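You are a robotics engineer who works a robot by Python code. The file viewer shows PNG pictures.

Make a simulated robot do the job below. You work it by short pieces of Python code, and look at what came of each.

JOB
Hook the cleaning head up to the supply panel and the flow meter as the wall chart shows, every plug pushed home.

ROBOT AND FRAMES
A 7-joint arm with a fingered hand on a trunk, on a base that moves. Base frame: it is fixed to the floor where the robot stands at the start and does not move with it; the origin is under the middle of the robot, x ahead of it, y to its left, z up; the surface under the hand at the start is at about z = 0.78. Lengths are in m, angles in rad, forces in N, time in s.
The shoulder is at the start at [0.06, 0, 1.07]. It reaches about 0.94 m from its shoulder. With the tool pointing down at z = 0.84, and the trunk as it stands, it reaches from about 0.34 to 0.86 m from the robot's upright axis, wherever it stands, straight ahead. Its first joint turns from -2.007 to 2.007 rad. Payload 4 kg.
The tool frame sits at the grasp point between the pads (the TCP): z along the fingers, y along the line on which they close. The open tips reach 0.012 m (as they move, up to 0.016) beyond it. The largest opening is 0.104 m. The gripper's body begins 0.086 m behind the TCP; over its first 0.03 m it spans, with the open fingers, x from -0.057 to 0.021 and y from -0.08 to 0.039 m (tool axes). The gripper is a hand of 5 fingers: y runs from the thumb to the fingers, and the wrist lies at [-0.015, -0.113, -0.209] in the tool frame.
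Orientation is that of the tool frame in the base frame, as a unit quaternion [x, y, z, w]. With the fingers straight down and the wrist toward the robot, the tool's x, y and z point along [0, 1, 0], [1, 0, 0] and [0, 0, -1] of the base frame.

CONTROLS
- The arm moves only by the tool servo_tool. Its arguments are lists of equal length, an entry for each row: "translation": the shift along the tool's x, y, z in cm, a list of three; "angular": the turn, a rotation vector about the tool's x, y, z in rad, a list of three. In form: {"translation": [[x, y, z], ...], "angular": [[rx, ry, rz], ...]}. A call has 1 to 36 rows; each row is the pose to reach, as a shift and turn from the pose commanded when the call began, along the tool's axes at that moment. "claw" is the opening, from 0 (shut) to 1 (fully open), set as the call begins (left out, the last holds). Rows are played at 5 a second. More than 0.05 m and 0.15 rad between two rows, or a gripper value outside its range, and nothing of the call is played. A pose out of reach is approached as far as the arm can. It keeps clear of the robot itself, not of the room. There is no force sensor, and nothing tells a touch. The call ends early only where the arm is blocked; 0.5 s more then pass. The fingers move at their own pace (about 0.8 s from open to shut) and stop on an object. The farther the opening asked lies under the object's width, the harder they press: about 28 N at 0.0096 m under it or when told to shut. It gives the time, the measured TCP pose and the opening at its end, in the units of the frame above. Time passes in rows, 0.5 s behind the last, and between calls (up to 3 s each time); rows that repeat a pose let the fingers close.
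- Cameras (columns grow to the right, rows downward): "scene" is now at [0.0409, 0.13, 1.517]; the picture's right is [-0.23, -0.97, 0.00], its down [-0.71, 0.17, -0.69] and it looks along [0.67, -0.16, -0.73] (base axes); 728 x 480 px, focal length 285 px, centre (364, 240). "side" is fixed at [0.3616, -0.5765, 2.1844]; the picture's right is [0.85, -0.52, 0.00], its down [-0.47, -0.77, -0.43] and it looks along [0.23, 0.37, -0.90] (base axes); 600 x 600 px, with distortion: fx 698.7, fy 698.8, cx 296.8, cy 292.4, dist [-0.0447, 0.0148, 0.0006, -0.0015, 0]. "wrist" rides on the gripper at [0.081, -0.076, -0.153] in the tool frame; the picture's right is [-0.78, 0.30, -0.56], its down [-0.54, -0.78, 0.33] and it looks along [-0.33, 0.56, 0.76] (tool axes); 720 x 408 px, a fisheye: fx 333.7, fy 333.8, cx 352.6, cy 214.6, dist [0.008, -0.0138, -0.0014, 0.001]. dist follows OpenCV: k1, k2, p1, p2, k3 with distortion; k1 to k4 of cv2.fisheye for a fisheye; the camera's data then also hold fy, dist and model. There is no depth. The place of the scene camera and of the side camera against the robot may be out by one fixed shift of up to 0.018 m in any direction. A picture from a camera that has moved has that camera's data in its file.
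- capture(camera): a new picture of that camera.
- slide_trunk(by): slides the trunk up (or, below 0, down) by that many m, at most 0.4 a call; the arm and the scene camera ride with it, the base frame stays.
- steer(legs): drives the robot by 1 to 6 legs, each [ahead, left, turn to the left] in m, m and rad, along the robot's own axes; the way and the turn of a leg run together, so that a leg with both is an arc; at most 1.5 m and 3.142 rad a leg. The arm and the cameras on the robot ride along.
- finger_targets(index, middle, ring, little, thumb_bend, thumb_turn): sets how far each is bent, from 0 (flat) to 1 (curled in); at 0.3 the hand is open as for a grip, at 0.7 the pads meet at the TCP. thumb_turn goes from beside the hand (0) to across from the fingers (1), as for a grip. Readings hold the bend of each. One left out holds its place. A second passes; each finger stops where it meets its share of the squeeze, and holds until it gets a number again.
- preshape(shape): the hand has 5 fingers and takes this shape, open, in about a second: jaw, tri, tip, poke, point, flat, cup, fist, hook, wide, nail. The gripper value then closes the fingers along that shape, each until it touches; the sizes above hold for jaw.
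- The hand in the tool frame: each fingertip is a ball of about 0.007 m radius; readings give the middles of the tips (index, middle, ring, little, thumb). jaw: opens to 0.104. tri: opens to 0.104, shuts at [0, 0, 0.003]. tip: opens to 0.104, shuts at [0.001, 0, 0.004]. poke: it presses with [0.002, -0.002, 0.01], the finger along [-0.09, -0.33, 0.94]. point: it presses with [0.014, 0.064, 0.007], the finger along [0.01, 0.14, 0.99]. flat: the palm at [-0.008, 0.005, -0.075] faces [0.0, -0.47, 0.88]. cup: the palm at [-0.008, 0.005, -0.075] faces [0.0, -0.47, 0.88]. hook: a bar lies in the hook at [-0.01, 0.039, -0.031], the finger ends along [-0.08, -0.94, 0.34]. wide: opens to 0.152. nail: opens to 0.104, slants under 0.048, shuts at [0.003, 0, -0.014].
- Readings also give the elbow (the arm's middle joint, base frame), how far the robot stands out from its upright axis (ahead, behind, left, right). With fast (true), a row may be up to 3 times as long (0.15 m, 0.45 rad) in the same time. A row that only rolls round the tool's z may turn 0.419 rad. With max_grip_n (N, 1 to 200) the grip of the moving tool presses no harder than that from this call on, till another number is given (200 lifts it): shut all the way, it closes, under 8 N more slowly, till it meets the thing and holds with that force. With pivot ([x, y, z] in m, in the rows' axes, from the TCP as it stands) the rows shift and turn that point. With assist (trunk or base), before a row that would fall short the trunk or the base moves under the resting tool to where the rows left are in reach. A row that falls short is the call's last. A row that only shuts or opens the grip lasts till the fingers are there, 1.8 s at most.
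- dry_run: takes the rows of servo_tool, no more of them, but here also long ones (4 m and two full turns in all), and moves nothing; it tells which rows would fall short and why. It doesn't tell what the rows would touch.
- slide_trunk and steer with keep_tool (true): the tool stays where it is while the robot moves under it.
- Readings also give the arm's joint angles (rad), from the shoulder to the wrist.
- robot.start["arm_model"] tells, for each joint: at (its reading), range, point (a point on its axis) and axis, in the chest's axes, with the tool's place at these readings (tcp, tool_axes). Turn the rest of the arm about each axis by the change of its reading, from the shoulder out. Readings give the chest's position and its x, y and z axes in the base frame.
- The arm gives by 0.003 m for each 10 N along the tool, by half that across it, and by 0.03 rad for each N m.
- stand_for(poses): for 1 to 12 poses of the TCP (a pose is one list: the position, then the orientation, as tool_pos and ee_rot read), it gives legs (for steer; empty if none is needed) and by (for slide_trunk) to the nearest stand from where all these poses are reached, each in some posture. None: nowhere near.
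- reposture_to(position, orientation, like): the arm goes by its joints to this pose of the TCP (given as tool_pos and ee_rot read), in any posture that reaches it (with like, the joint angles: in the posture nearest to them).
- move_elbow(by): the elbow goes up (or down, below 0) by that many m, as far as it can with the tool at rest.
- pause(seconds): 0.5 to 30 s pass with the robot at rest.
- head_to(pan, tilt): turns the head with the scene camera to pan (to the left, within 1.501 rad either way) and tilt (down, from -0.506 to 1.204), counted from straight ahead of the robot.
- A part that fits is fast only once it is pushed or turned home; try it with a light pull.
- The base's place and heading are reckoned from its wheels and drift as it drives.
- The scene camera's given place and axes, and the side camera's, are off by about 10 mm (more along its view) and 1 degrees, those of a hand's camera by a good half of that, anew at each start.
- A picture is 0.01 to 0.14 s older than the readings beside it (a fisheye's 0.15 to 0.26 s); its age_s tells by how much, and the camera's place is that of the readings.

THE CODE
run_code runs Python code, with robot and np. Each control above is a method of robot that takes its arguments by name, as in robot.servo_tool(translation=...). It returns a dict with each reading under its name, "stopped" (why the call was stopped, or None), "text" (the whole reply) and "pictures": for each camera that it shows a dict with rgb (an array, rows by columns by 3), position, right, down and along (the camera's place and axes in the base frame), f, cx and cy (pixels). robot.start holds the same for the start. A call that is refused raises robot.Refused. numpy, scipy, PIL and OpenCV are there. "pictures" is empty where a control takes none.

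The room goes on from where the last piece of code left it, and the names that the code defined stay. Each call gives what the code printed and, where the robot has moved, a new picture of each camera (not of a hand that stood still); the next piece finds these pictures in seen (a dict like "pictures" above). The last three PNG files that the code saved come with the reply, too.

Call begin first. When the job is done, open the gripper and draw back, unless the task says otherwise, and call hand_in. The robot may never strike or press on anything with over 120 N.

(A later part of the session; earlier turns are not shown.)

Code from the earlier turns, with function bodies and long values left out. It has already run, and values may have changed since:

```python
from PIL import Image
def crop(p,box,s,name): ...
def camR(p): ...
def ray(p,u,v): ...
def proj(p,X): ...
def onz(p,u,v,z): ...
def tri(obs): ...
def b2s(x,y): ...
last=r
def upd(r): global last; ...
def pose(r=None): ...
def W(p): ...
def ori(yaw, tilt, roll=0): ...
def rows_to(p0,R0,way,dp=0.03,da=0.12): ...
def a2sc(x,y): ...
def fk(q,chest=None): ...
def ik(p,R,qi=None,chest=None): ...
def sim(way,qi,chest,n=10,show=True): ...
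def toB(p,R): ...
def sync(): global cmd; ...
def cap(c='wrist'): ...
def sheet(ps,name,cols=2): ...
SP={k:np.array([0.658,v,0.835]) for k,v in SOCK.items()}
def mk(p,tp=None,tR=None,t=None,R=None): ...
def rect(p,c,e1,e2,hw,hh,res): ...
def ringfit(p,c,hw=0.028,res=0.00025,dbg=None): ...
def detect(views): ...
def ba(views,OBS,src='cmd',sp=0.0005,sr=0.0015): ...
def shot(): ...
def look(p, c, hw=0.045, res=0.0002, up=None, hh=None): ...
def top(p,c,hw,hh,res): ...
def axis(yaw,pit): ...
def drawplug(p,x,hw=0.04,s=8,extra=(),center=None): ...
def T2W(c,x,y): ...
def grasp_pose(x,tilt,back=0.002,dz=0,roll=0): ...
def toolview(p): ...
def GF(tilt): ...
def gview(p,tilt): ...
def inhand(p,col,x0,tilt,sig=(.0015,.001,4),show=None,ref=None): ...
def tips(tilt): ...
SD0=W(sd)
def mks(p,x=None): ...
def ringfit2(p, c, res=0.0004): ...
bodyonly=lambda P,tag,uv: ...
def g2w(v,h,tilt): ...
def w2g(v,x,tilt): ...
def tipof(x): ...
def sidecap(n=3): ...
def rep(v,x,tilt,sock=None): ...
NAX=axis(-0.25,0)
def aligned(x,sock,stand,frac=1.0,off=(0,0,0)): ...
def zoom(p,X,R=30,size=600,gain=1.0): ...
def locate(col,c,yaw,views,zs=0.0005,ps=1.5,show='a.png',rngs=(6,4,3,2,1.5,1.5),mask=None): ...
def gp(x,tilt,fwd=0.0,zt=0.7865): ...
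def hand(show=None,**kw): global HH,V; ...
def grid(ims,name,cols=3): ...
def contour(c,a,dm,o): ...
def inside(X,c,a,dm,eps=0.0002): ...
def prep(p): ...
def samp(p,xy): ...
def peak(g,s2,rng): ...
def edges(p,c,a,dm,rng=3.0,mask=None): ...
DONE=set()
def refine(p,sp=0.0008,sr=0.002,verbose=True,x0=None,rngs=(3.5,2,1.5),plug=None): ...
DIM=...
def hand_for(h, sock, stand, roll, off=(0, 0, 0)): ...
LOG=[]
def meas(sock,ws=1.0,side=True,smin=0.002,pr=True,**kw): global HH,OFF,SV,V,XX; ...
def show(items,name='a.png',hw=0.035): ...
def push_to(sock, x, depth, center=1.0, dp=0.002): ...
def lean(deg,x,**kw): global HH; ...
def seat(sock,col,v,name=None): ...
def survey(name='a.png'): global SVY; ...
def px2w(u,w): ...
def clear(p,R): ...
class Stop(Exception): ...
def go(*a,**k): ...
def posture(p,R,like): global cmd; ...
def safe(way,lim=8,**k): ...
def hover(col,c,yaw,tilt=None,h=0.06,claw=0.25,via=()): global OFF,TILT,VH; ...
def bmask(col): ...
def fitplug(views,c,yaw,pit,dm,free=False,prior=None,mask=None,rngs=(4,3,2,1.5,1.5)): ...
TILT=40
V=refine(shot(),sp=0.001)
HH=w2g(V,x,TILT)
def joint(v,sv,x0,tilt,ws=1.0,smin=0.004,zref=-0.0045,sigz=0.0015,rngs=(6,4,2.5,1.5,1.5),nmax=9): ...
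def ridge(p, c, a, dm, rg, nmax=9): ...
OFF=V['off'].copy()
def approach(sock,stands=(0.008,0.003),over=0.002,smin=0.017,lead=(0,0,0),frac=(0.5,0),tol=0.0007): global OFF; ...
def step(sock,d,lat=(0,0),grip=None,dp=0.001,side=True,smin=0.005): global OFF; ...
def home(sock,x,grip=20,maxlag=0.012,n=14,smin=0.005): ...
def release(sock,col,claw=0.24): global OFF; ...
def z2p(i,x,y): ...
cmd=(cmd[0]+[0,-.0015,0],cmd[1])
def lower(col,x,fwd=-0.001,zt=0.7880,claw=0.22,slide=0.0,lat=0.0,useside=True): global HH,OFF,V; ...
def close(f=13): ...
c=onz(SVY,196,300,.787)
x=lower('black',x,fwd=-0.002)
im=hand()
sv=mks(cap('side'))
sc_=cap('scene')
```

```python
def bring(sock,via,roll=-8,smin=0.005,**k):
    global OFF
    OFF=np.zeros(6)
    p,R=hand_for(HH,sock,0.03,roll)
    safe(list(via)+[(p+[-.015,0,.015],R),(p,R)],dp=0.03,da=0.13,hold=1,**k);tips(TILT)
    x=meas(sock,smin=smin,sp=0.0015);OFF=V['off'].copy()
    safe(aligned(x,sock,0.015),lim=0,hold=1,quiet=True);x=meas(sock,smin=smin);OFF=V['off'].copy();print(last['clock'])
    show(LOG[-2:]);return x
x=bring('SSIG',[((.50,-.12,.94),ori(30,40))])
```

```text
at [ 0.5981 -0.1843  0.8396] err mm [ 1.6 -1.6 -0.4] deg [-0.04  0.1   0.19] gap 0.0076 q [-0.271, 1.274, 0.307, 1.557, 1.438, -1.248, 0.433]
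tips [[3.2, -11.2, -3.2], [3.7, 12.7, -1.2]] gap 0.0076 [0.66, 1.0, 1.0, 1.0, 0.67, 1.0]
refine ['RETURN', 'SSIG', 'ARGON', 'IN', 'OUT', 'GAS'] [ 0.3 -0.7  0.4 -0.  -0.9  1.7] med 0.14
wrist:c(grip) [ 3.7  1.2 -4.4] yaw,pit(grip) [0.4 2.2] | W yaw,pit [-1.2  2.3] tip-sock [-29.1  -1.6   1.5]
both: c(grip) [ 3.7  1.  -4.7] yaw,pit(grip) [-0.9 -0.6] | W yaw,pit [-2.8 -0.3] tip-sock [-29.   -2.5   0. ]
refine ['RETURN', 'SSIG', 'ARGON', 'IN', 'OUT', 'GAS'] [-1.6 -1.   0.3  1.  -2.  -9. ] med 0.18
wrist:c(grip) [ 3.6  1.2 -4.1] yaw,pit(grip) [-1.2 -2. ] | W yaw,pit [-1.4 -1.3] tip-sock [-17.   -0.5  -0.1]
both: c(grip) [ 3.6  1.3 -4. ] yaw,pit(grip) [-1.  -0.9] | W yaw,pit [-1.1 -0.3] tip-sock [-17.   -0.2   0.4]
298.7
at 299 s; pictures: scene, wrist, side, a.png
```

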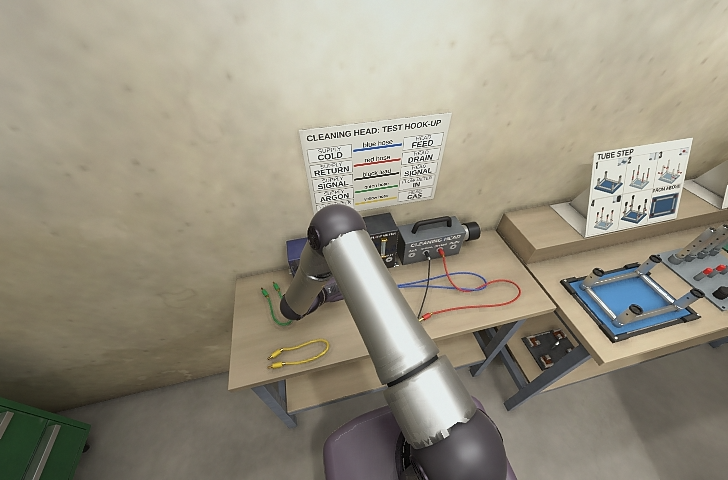

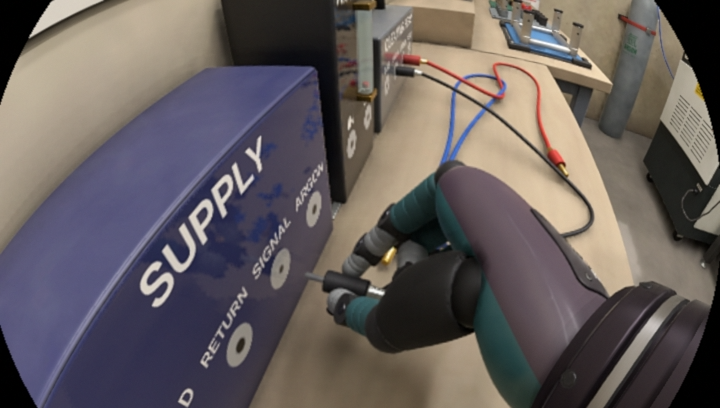

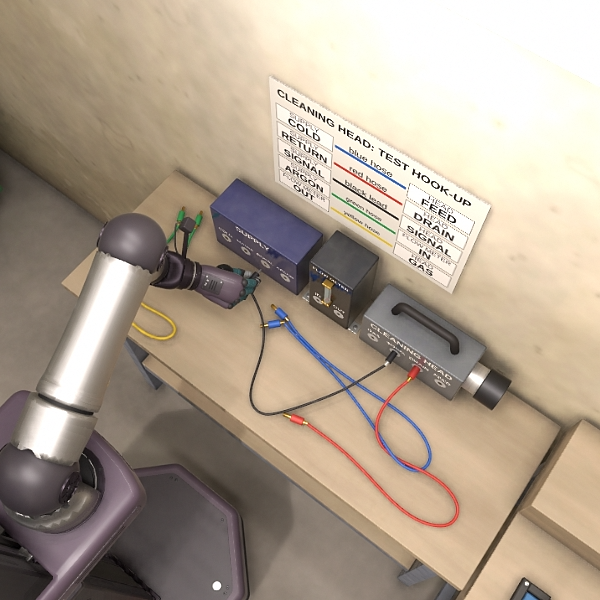

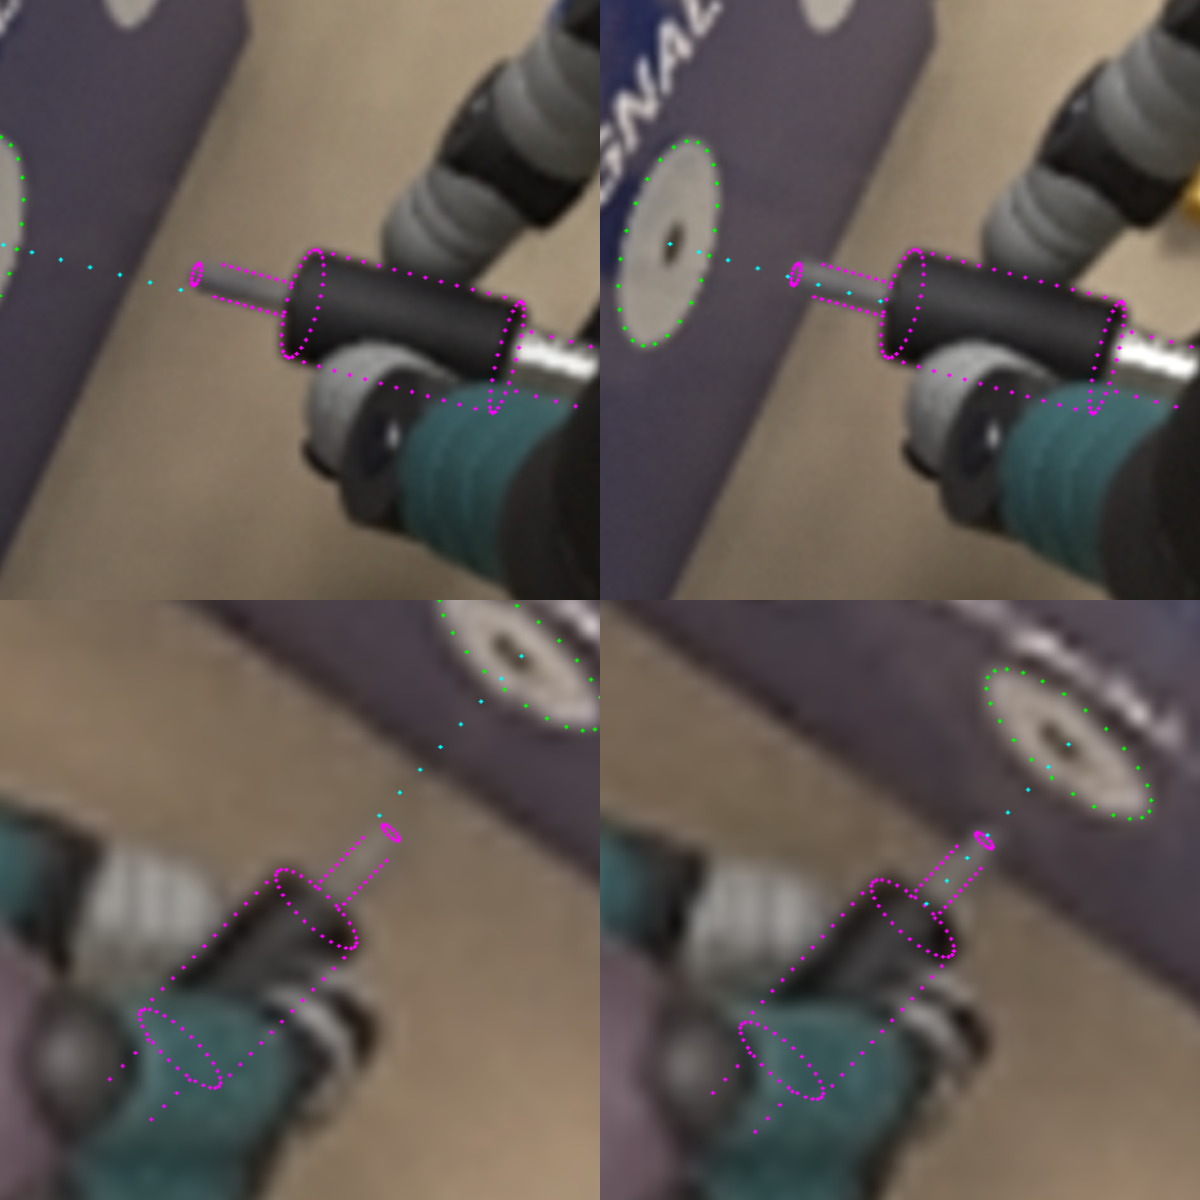

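```python
q=mks(SD0);SRES={}
for k in SP:
    X,s_=ringfit2(q,SP[k]);SRES[k]=(proj(q,SP[k])-proj(q,X))[0] if k!='IN' else None
SRES['IN']=(SRES['ARGON']+2*SRES['OUT'])/3;print({k:v.round(2) for k,v in SRES.items()})
def meas(sock,ws=1.0,side=True,smin=0.002,pr=True,sp=0.0008,**kw):
    global HH,V,SV,XX,OFF
    p=cap();SV=mks(cap('side')) if side else None
    if side: SV['cx']-=SRES[sock][0];SV['cy']-=SRES[sock][1]
    q=mk(p);q['ep'],q['eR']=p['cmd'][0]+OFF[:3],p['cmd'][1]
    V=refine(p,plug=g2w(q,HH,TILT),verbose=pr,sp=sp,sr=0.003,rngs=(4.5,3,2,1.5))
    x=g2w(V,HH,TILT);XX=joint(V,None,x,TILT,**kw)
    if pr: print('wrist:',end='');rep(V,XX,TILT,sock)
    if side:
        kw['rngs']=(4,2.5,1.5,1.5);XX=joint(V,SV,XX,TILT,ws,smin=smin,**kw)
        if pr: print('both: ',end='');rep(V,XX,TILT,sock)
    HH=w2g(V,XX,TILT);LOG.append((sock,V,SV,XX.copy(),last['clock']))
    return XX
x=approach('SSIG',smin=0.005,frac=(0,0),tol=0.0009);show(LOG[-3:],hw=.028)
```

```text
{'COLD': array([ 0.19, -0.15]), 'RETURN': array([ 0.24, -0.08]), 'SSIG': array([ 0.27, -0.02]), 'ARGON': array([ 0.19, -0.01]), 'IN': array([ 0.07, -0.02]), 'OUT': array([ 0.  , -0.03]), 'GAS': array([ 0.01, -0.04]), 'HSIG': array([-0.07, -0.03]), 'DRAIN': array([-0.05, -0.01]), 'FEED': array([-0.06, -0.03])}
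refine ['RETURN', 'SSIG', 'ARGON', 'IN', 'OUT', 'GAS'] [-1.  -0.4  0.3 -0.8 -2.7 -2.2] med 0.13
wrist:c(grip) [ 3.7  1.  -4.7] yaw,pit(grip) [-1.   0.4] | W yaw,pit [-0.5  1.1] tip-sock [-7.5  0.8  0.5]
both: c(grip) [ 3.9  0.8 -5.3] yaw,pit(grip) [-1.5 -0.4] | W yaw,pit [-1.1  0.4] tip-sock [-7.3  0.2 -0.4]
refine ['RETURN', 'SSIG', 'ARGON', 'IN', 'OUT', 'GAS'] [-1.3 -0.2 -0.1 -0.4 -3.  -2.3] med 0.13
wrist:c(grip) [ 3.8  1.  -4.6] yaw,pit(grip) [-1.6 -1.4] | W yaw,pit [-1.3 -0.6] tip-sock [-3.3  0.4 -0.2]
both: c(grip) [ 3.8  1.  -4.7] yaw,pit(grip) [-1.9 -2.2] | W yaw,pit [-1.7 -1.4] tip-sock [-3.3  0.2 -0.6]
at [ 0.6281 -0.1826  0.8412] err mm [-0.9 -1.3  0.2] deg [-0.18 -0.03 -0.2 ] gap 0.0076 q [-0.26, 1.292, 0.293, 1.478, 1.408, -1.211, 0.365]
tips [[3.2, -11.2, -3.2], [3.7, 12.7, -1.2]] gap 0.0076 [0.66, 1.0, 1.0, 1.0, 0.67, 1.0]
refine ['RETURN', 'SSIG', 'ARGON', 'IN', 'OUT', 'GAS'] [-1.8 -0.1  0.4 -0.  -3.7 -2.2] med 0.16
wrist:c(grip) [ 3.5  1.1 -4.5] yaw,pit(grip) [-0.5 -1.3] | W yaw,pit [-0.2 -0.6] tip-sock [1.2 1.  1. ]
both: c(grip) [ 3.7  0.8 -4.9] yaw,pit(grip) [-1.2 -3.3] | W yaw,pit [-1.2 -2.5] tip-sock [ 1.4  0.2 -0.2]
clock 301.0
at 301 s; pictures: scene, wrist, side, a.png
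```

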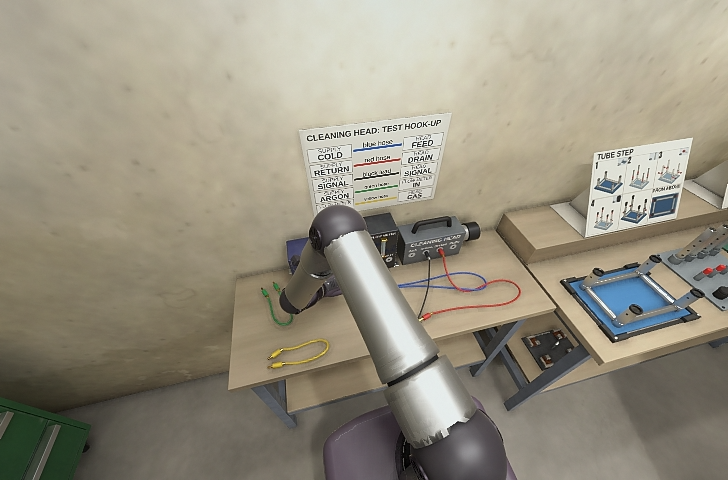

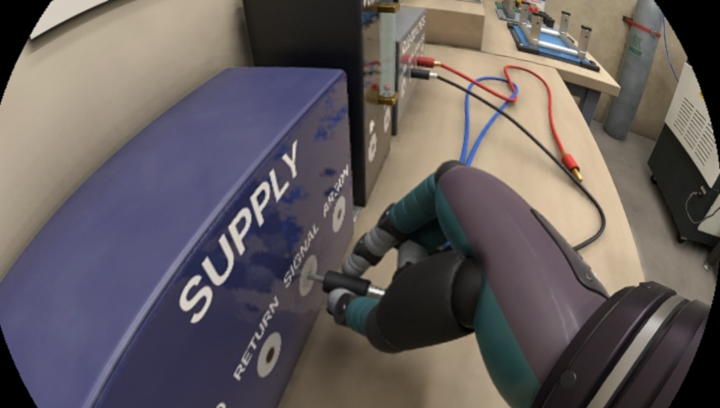

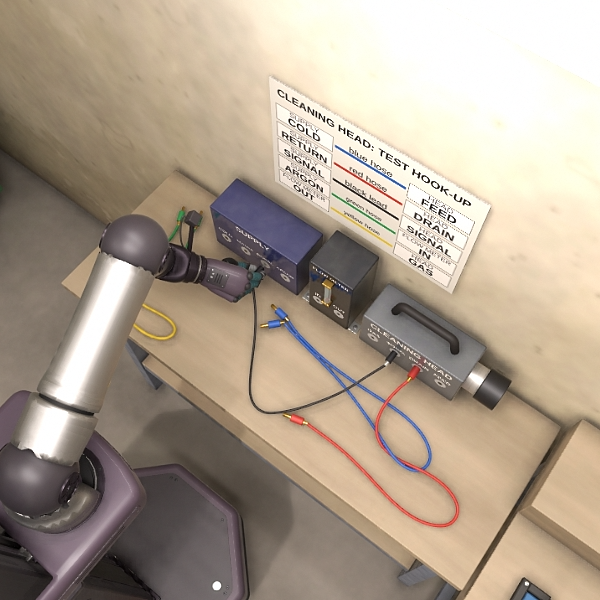

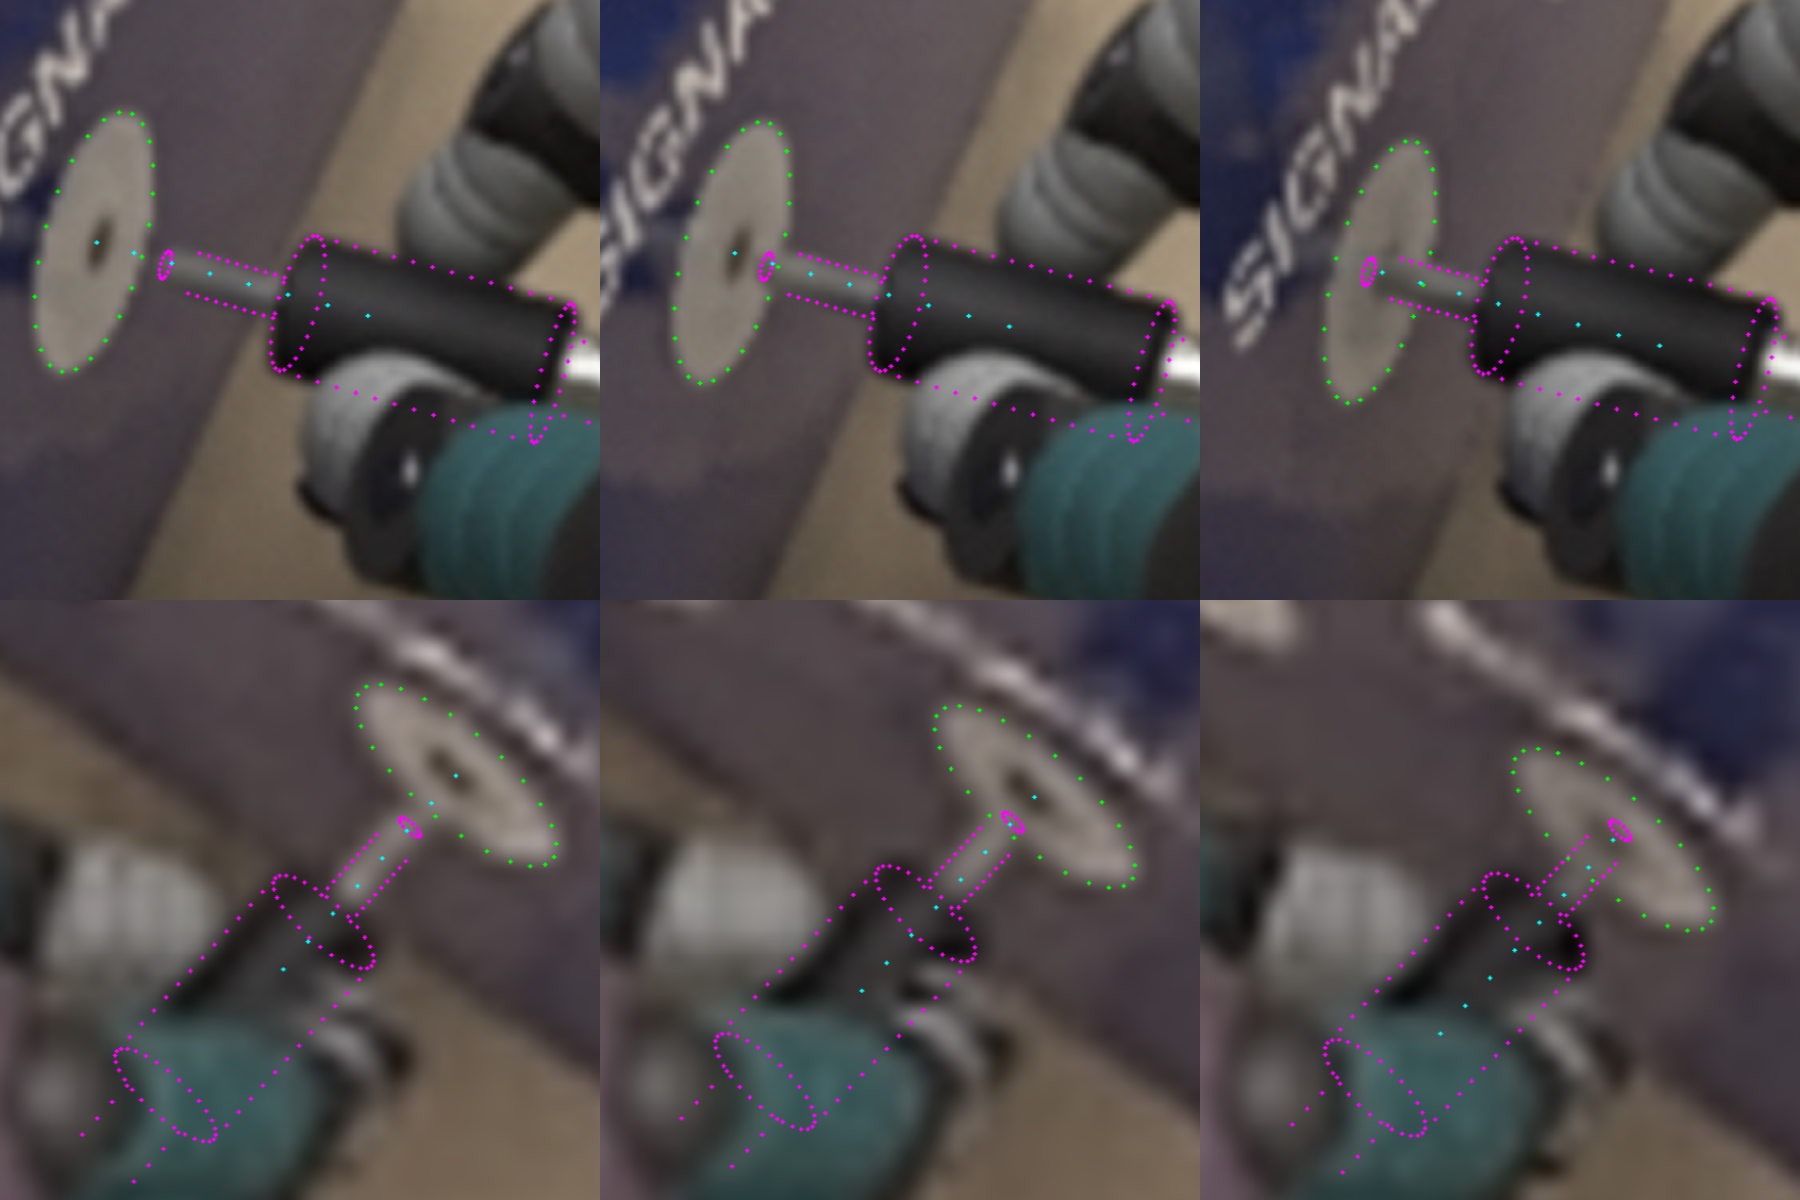

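```python
def home(sock,x,grip=20,maxlag=0.012,n=18,smin=0.005):
    stuck=0
    for i in range(n):
        d=(tipof(x)-SP[sock])[0];lag=-V['off'][0]
        if d>x[7]-0.0018: print('HOME');return x,True
        if lag>maxlag: print('lag limit');break
        lat=-np.clip((x[:3]-SP[sock])[1:]*0.5,-.0007,.0007) if d<0.007 else (0,0)
        s=0.0012 if d<0.003 else 0.002
        x=step(sock,s,lat=lat,grip=grip if d>0.0035 else None,smin=smin,side=d<0.007)
        d2=(tipof(x)-SP[sock])[0]
        if d2<0.0028:
            stuck+=1
            if stuck>=2 and d2<0.0020 or stuck>=3: print('STUCK at mouth');break
    return x,False
x,ok=home('SSIG',x);show(LOG[-3:],hw=.028)
if ok: release('SSIG','black')
```

```text
depth 3.4 tip [-0.3 -0.2] c-axis [-1.5  1.2] ang [ 2.6 -3.1] lag [-0.8 -1.5  0.6] grip c [ 3.5  0.4 -4.4] tips [[6.0, -11.2, -1.7], [2.9, 11.2, -2.4]]
depth 4.1 tip [0.3 0.4] c-axis [-0.9  1.7] ang [ 2.7 -2.9] lag [-2.  -1.6  1.1] grip c [ 3.6  0.2 -3.8] tips [[8.5, -9.8, 1.2], [3.8, 11.5, -1.0]]
depth 2.7 tip [ 6.5 11. ] c-axis [ 2.1 -0.6] ang [10.9 26.4] lag [-1.2  0.4  1.5] grip c [ 2.4  1.  -5.7] tips [[3.4, -10.4, -1.9], [3.7, 9.3, -2.1]]
depth 2.5 tip [ 6.4 11.2] c-axis [ 1.4 -1.2] ang [12.6 28.1] lag [-2.   0.8  1.2] grip c [ 2.3  0.7 -6.3] tips [[3.4, -10.4, -1.9], [3.7, 9.3, -2.1]]
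depth 2.3 tip [ 7.2 12.1] c-axis [ 1.3 -1. ] ang [15.1 29.9] lag [-2.7  1.1  0.6] grip c [ 2.1  0.9 -6.2] tips [[3.4, -8.6, -2.1], [3.7, 9.3, -2.1]]
STUCK at mouth
at 306 s; pictures: scene, wrist, side, a.png
```

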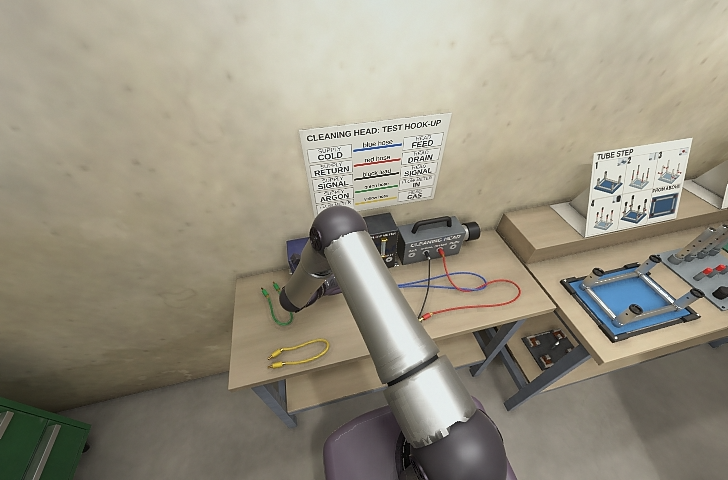

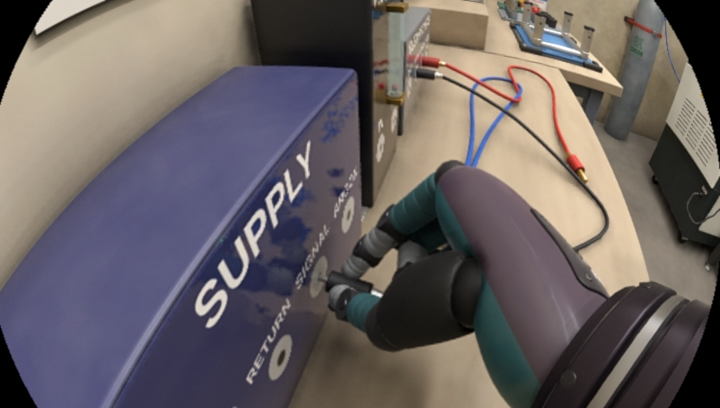

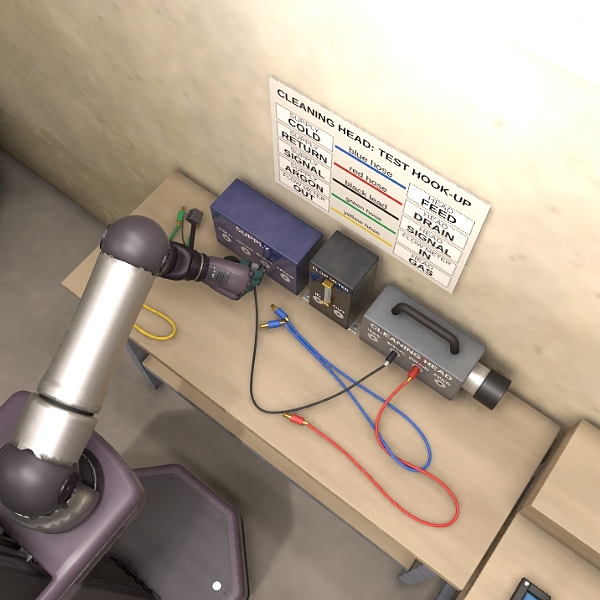

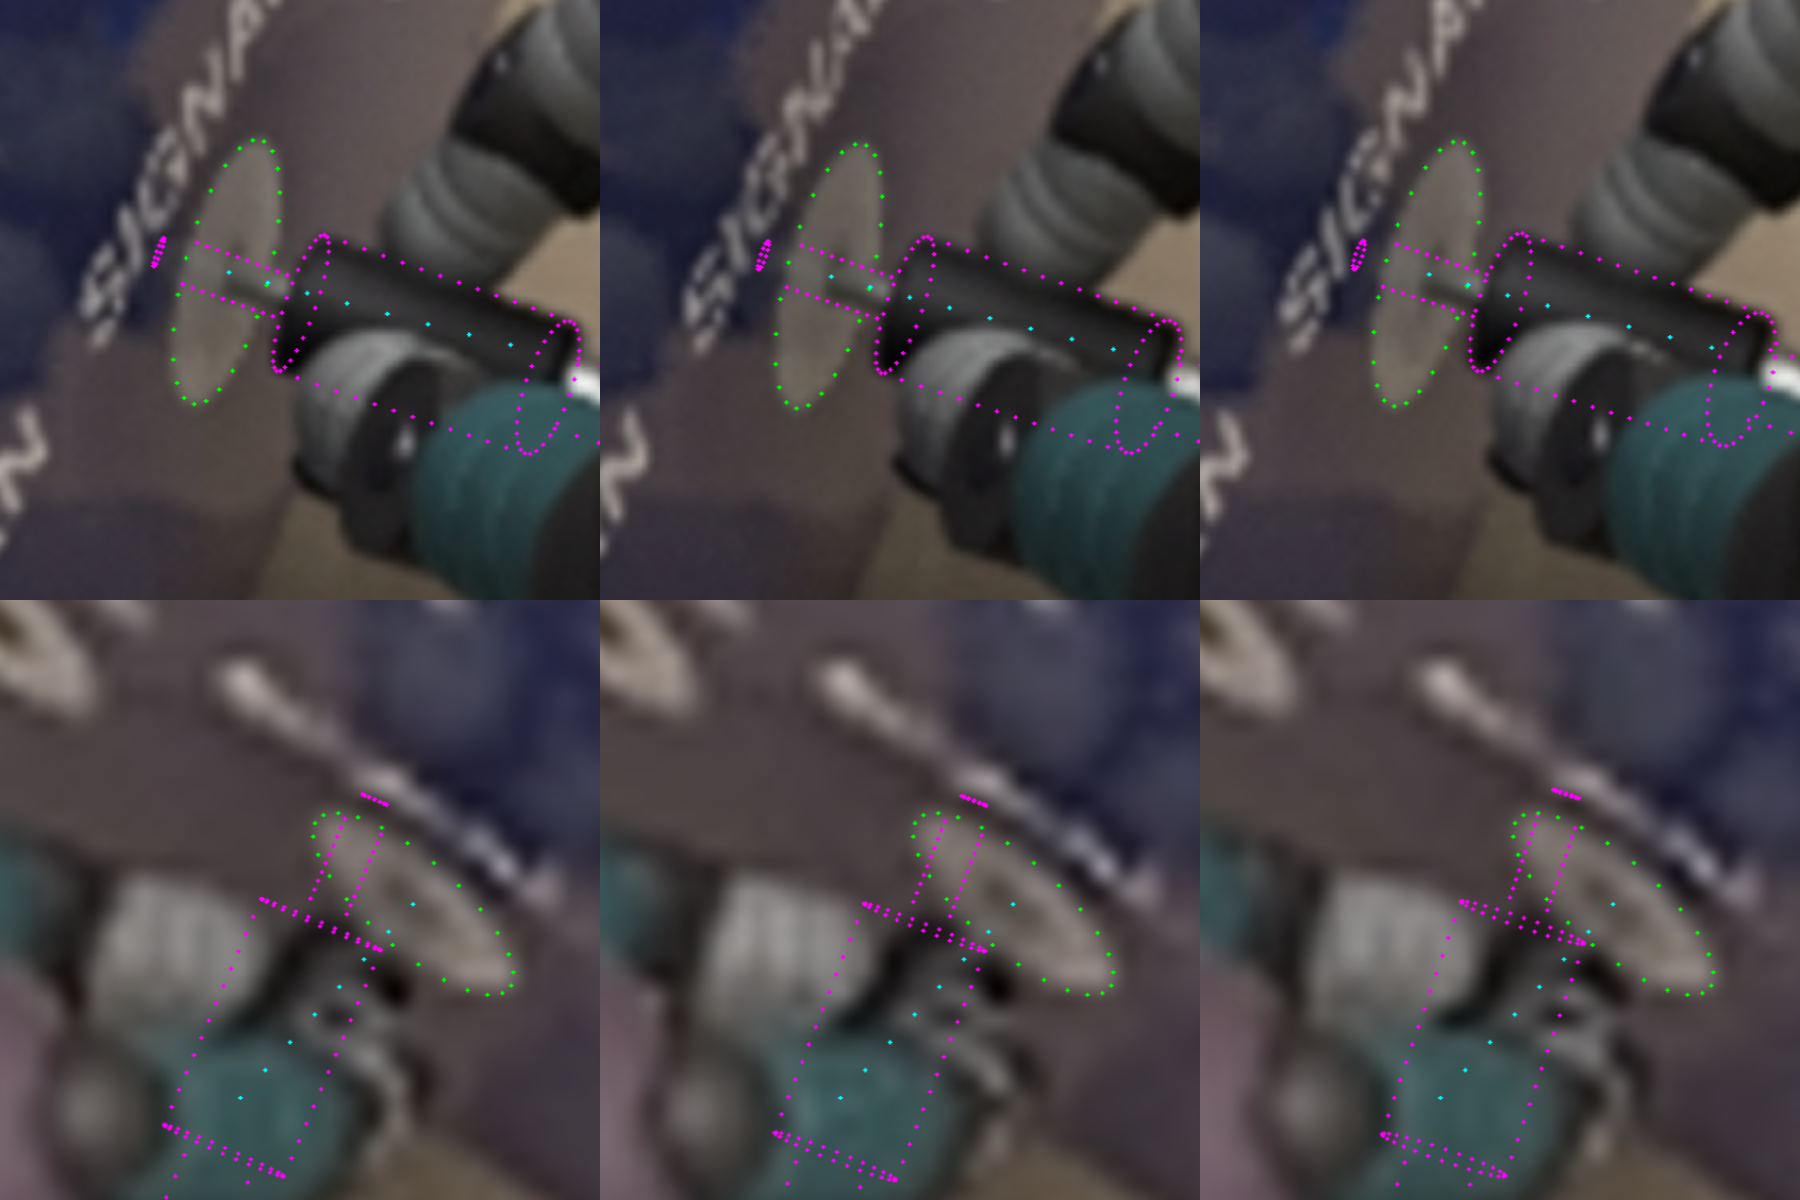

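```python
def insock(sock,col,d0):
    global V,HH,XX
    p=cap();dm=np.array(DIM[col]);x0=np.r_[SP[sock]+NAX*(d0-dm[2]-dm[0]/2),-.25,0,dm]
    V=refine(p,plug=x0,verbose=False,sp=0.002,sr=0.003,rngs=(4.5,3,2,1.5));M=(V['eR']@GF(TILT).T).T
    x0[0]=(V['ep']+M.T@HH[:3])[0]
    def prior(z):
        a=axis(z[3],z[4]);m=z[:3]+a*(SP[sock][0]-z[0])/a[0]-SP[sock]
        return np.r_[m[1:]/.0003,(z[3]+.25)/4,z[4]/1.5]*.4
    c=x0[:3]
    def mw(P,t,uv): return np.isin(t,('bs','bf','br'))&(P[:,0]<SP[sock][0]-.0008)&~(np.isin(t,('bs','br'))&(((P-c)@M.T)[:,1]>0)&((P-c)@NAX<0.0105))
    x,e,n=fitplug([V],c,-.25,0,dm,prior=prior,mask=mw,rngs=(5,3,2,1.5))
    HH=w2g(V,x,TILT);XX=x;LOG.append((sock,V,None,x.copy(),last['clock']));return x
def step2(sock,col,d,lat=(0,0),grip=None,dp=0.001):
    global OFF
    kw={} if grip is None else dict(claw=0.0,max_grip_n=grip)
    go((cmd[0]+NAX*d+[0,lat[0],lat[1]],None),dp=dp,hold=1,quiet=True,**kw)
    OFF=V['off'].copy();OFF[0]=(pose()[0]-cmd[0])[0]
    x=insock(sock,col,(tipof(XX)-SP[sock])[0])
    f=np.array(last['fingertips'])[[0,4]]@GF(TILT).T*1000
    print('depth %.1f'%((tipof(x)-SP[sock])[0]*1000),'c-axis',((x[:3]-SP[sock])[1:]*1000).round(1),'ang',x[3:5].round(1),'lag',(V['off'][:3]*1000).round(1),'grip c',(HH[:3]*1000).round(1),'tips',f.round(1).tolist())
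    return x
def home(sock,col,grip=20,maxlag=0.012,n=18):
    x=insock(sock,col,0.004);stuck=0
    for i in range(n):
        d=(tipof(x)-SP[sock])[0];lag=-V['off'][0]
        if d>x[7]-0.0018: print('HOME');return True
        if lag>maxlag: print('lag limit');break
        lat=-np.clip((x[:3]-SP[sock])[1:]*0.5,-.0007,.0007) if d<0.007 else (0,0)
        x=step2(sock,col,0.0012 if d<0.003 else 0.002,lat=lat,grip=grip if d>0.0045 else None)
        d2=(tipof(x)-SP[sock])[0]
        if d2<0.0028:
            stuck+=1
            if stuck>=2 and d2<0.0020 or stuck>=3: print('STUCK at mouth');break
    return False
def release(sock,col,claw=0.24):
    global OFF
    lag=-V['off'][0]
    x=step2(sock,col,-(lag+0.002),grip=15,dp=0.002)
    go((cmd[0]+NAX*0.002,None),claw=claw,max_grip_n=200,hold=3,quiet=True)
    d=cmd[1]@[0,-.25,-1];d/=np.linalg.norm(d)
    go((cmd[0]+d*0.035,None),dp=0.01,hold=1,quiet=True)
    OFF=V['off'].copy();OFF[0]=0;DONE.add(sock)
    v=refine(shot(),sp=.0015);im=seat(sock,col,v)
    Image.fromarray(np.hstack([im,zoom(sidecap(),SP[sock],22)])).save('b.png')
HH=np.r_[.002,.001,-.0045,0,0,DIM['black']]
ok=home('SSIG','black');show(LOG[-3:],hw=.028)
```

```text
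depth 7.3 c-axis [0.6 0.2] ang [-2.1 -0.3] lag [-3.3  0.9  1.1] grip c [ 1.6  1.1 -5.8] tips [[3.4, -8.6, -2.1], [2.9, 10.2, -1.9]]
depth 7.8 c-axis [ 0.2 -0. ] ang [-1.2  0.3] lag [-4.5  1.   1.4] grip c [ 1.2  0.8 -6.3] tips [[4.0, -10.3, -2.0], [2.9, 10.2, -1.9]]
depth 8.4 c-axis [0.1 0.1] ang [-0.9  0.1] lag [-5.6  1.   1.6] grip c [ 0.9  0.6 -6.5] tips [[4.0, -10.3, -2.0], [2.9, 10.2, -1.9]]
depth 8.7 c-axis [-0.   0.2] ang [-0.5 -0.2] lag [-6.9  1.   2. ] grip c [ 0.5  0.6 -6.7] tips [[4.0, -10.3, -2.0], [1.9, 9.7, -1.7]]
depth 11.7 c-axis [-0.4  0.2] ang [ 0.7 -0.3] lag [-5.8  0.8  2.3] grip c [ 0.4  0.4 -7. ] tips [[4.0, -10.3, -2.0], [1.9, 9.7, -1.7]]
depth 13.2 c-axis [-0.1  0.1] ang [-0.2  0.1] lag [-6.3  0.9  2.2] grip c [ 0.3  0.6 -7. ] tips [[4.0, -10.3, -2.0], [1.7, 10.2, -0.9]]
HOME
at 311 s; pictures: scene, wrist, side, a.png
```

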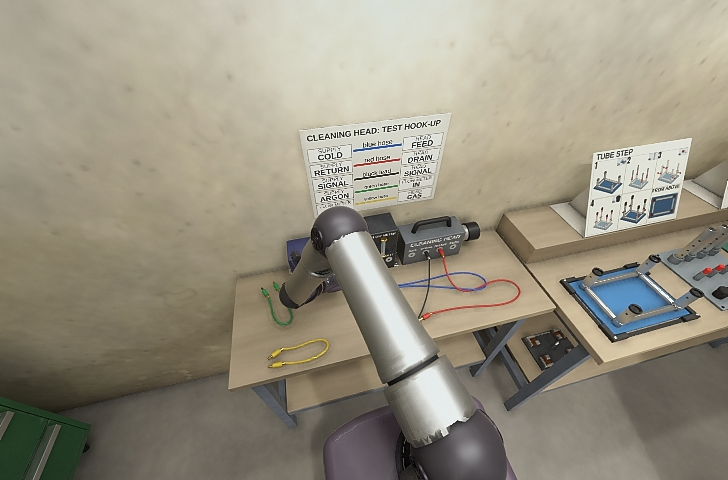

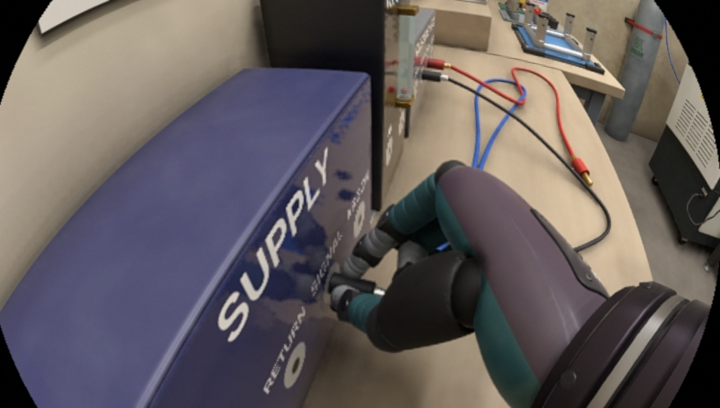

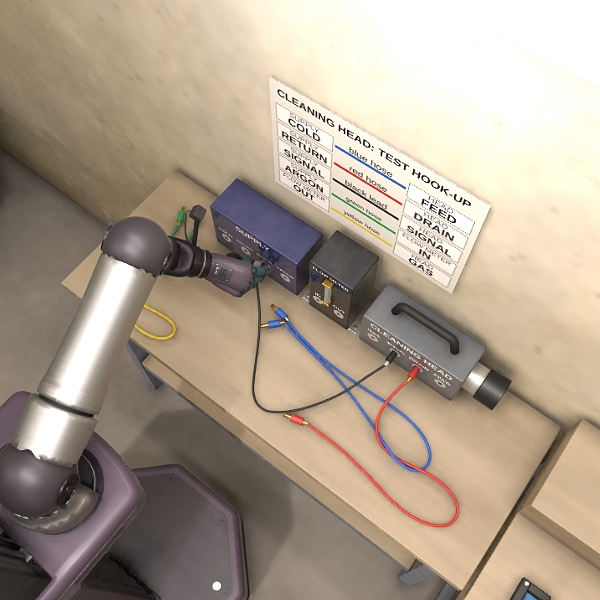

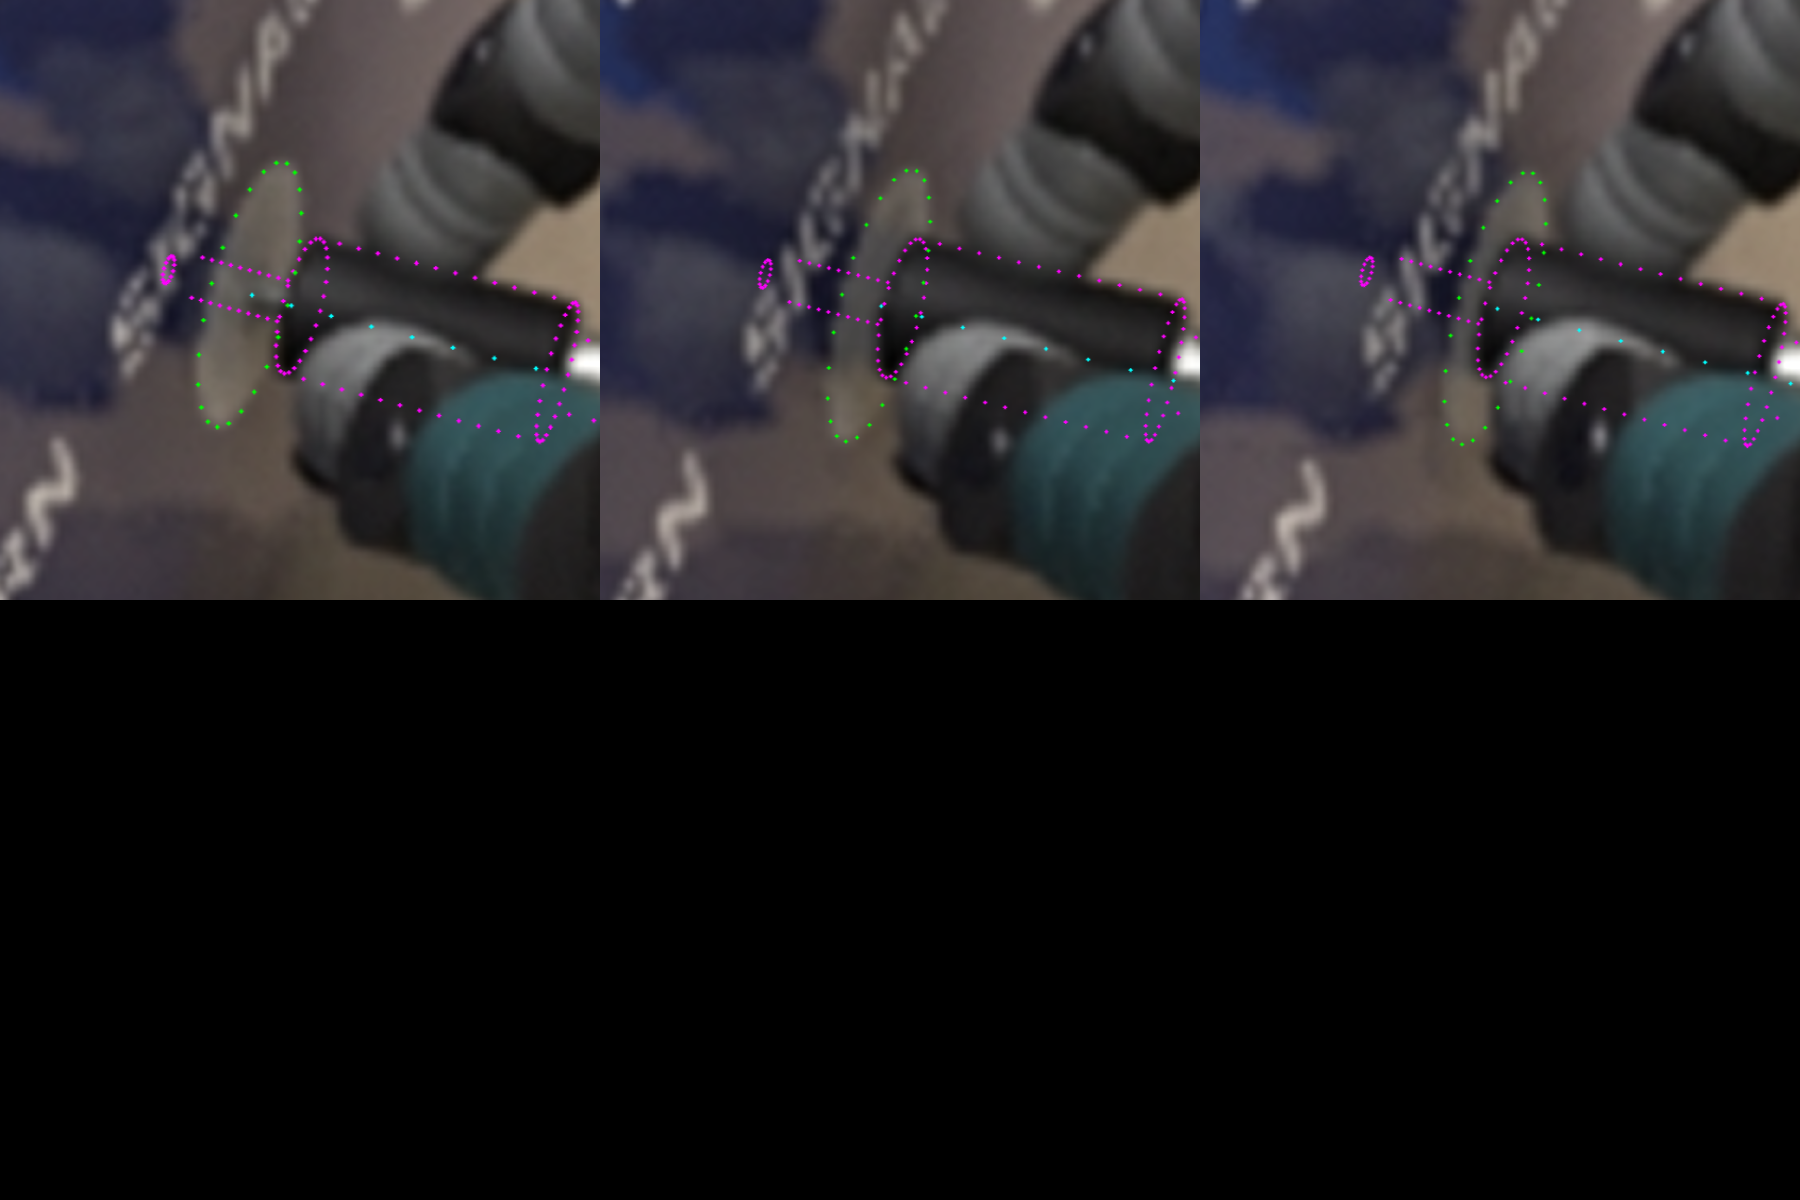

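```python
x=step2('SSIG','black',0.0015)
release('SSIG','black')
safe([(cmd[0]+[-.05,0,.05],cmd[1]),((.48,-.10,.95),ori(20,40)),((.45,.0,.97),ori(30,40))],dp=0.03)
survey()
```

```text
depth 13.5 c-axis [-0.1  0.1] ang [ 0. -0.] lag [-7.4  1.1  2.4] grip c [ 0.3  0.5 -7.3] tips [[4.0, -10.3, -2.0], [1.6, 9.5, -1.4]]
depth 13.3 c-axis [-0.2  0.2] ang [-0.2 -0.1] lag [1.8 0.8 3.8] grip c [ 0.3  0.9 -8.5] tips [[3.8, -8.5, -2.5], [2.0, 10.9, -2.7]]
refine ['RETURN', 'SSIG', 'ARGON', 'IN', 'OUT', 'GAS'] [-0.3  0.2  0.7  0.7 -4.8 -1.8] med 0.15
SSIG gap body-ring mm 0.5 [-0.4  0.1] 0.13 32
at [ 0.4493 -0.0006  0.9697] err mm [-0.7 -0.6 -0.3] deg [-0.24  0.16 -0.08] gap 0.027 q [-0.466, 0.831, 0.567, 2.063, 1.379, -1.215, 0.459]
at 319 s; pictures: scene, wrist, side, b.png, a.png
```

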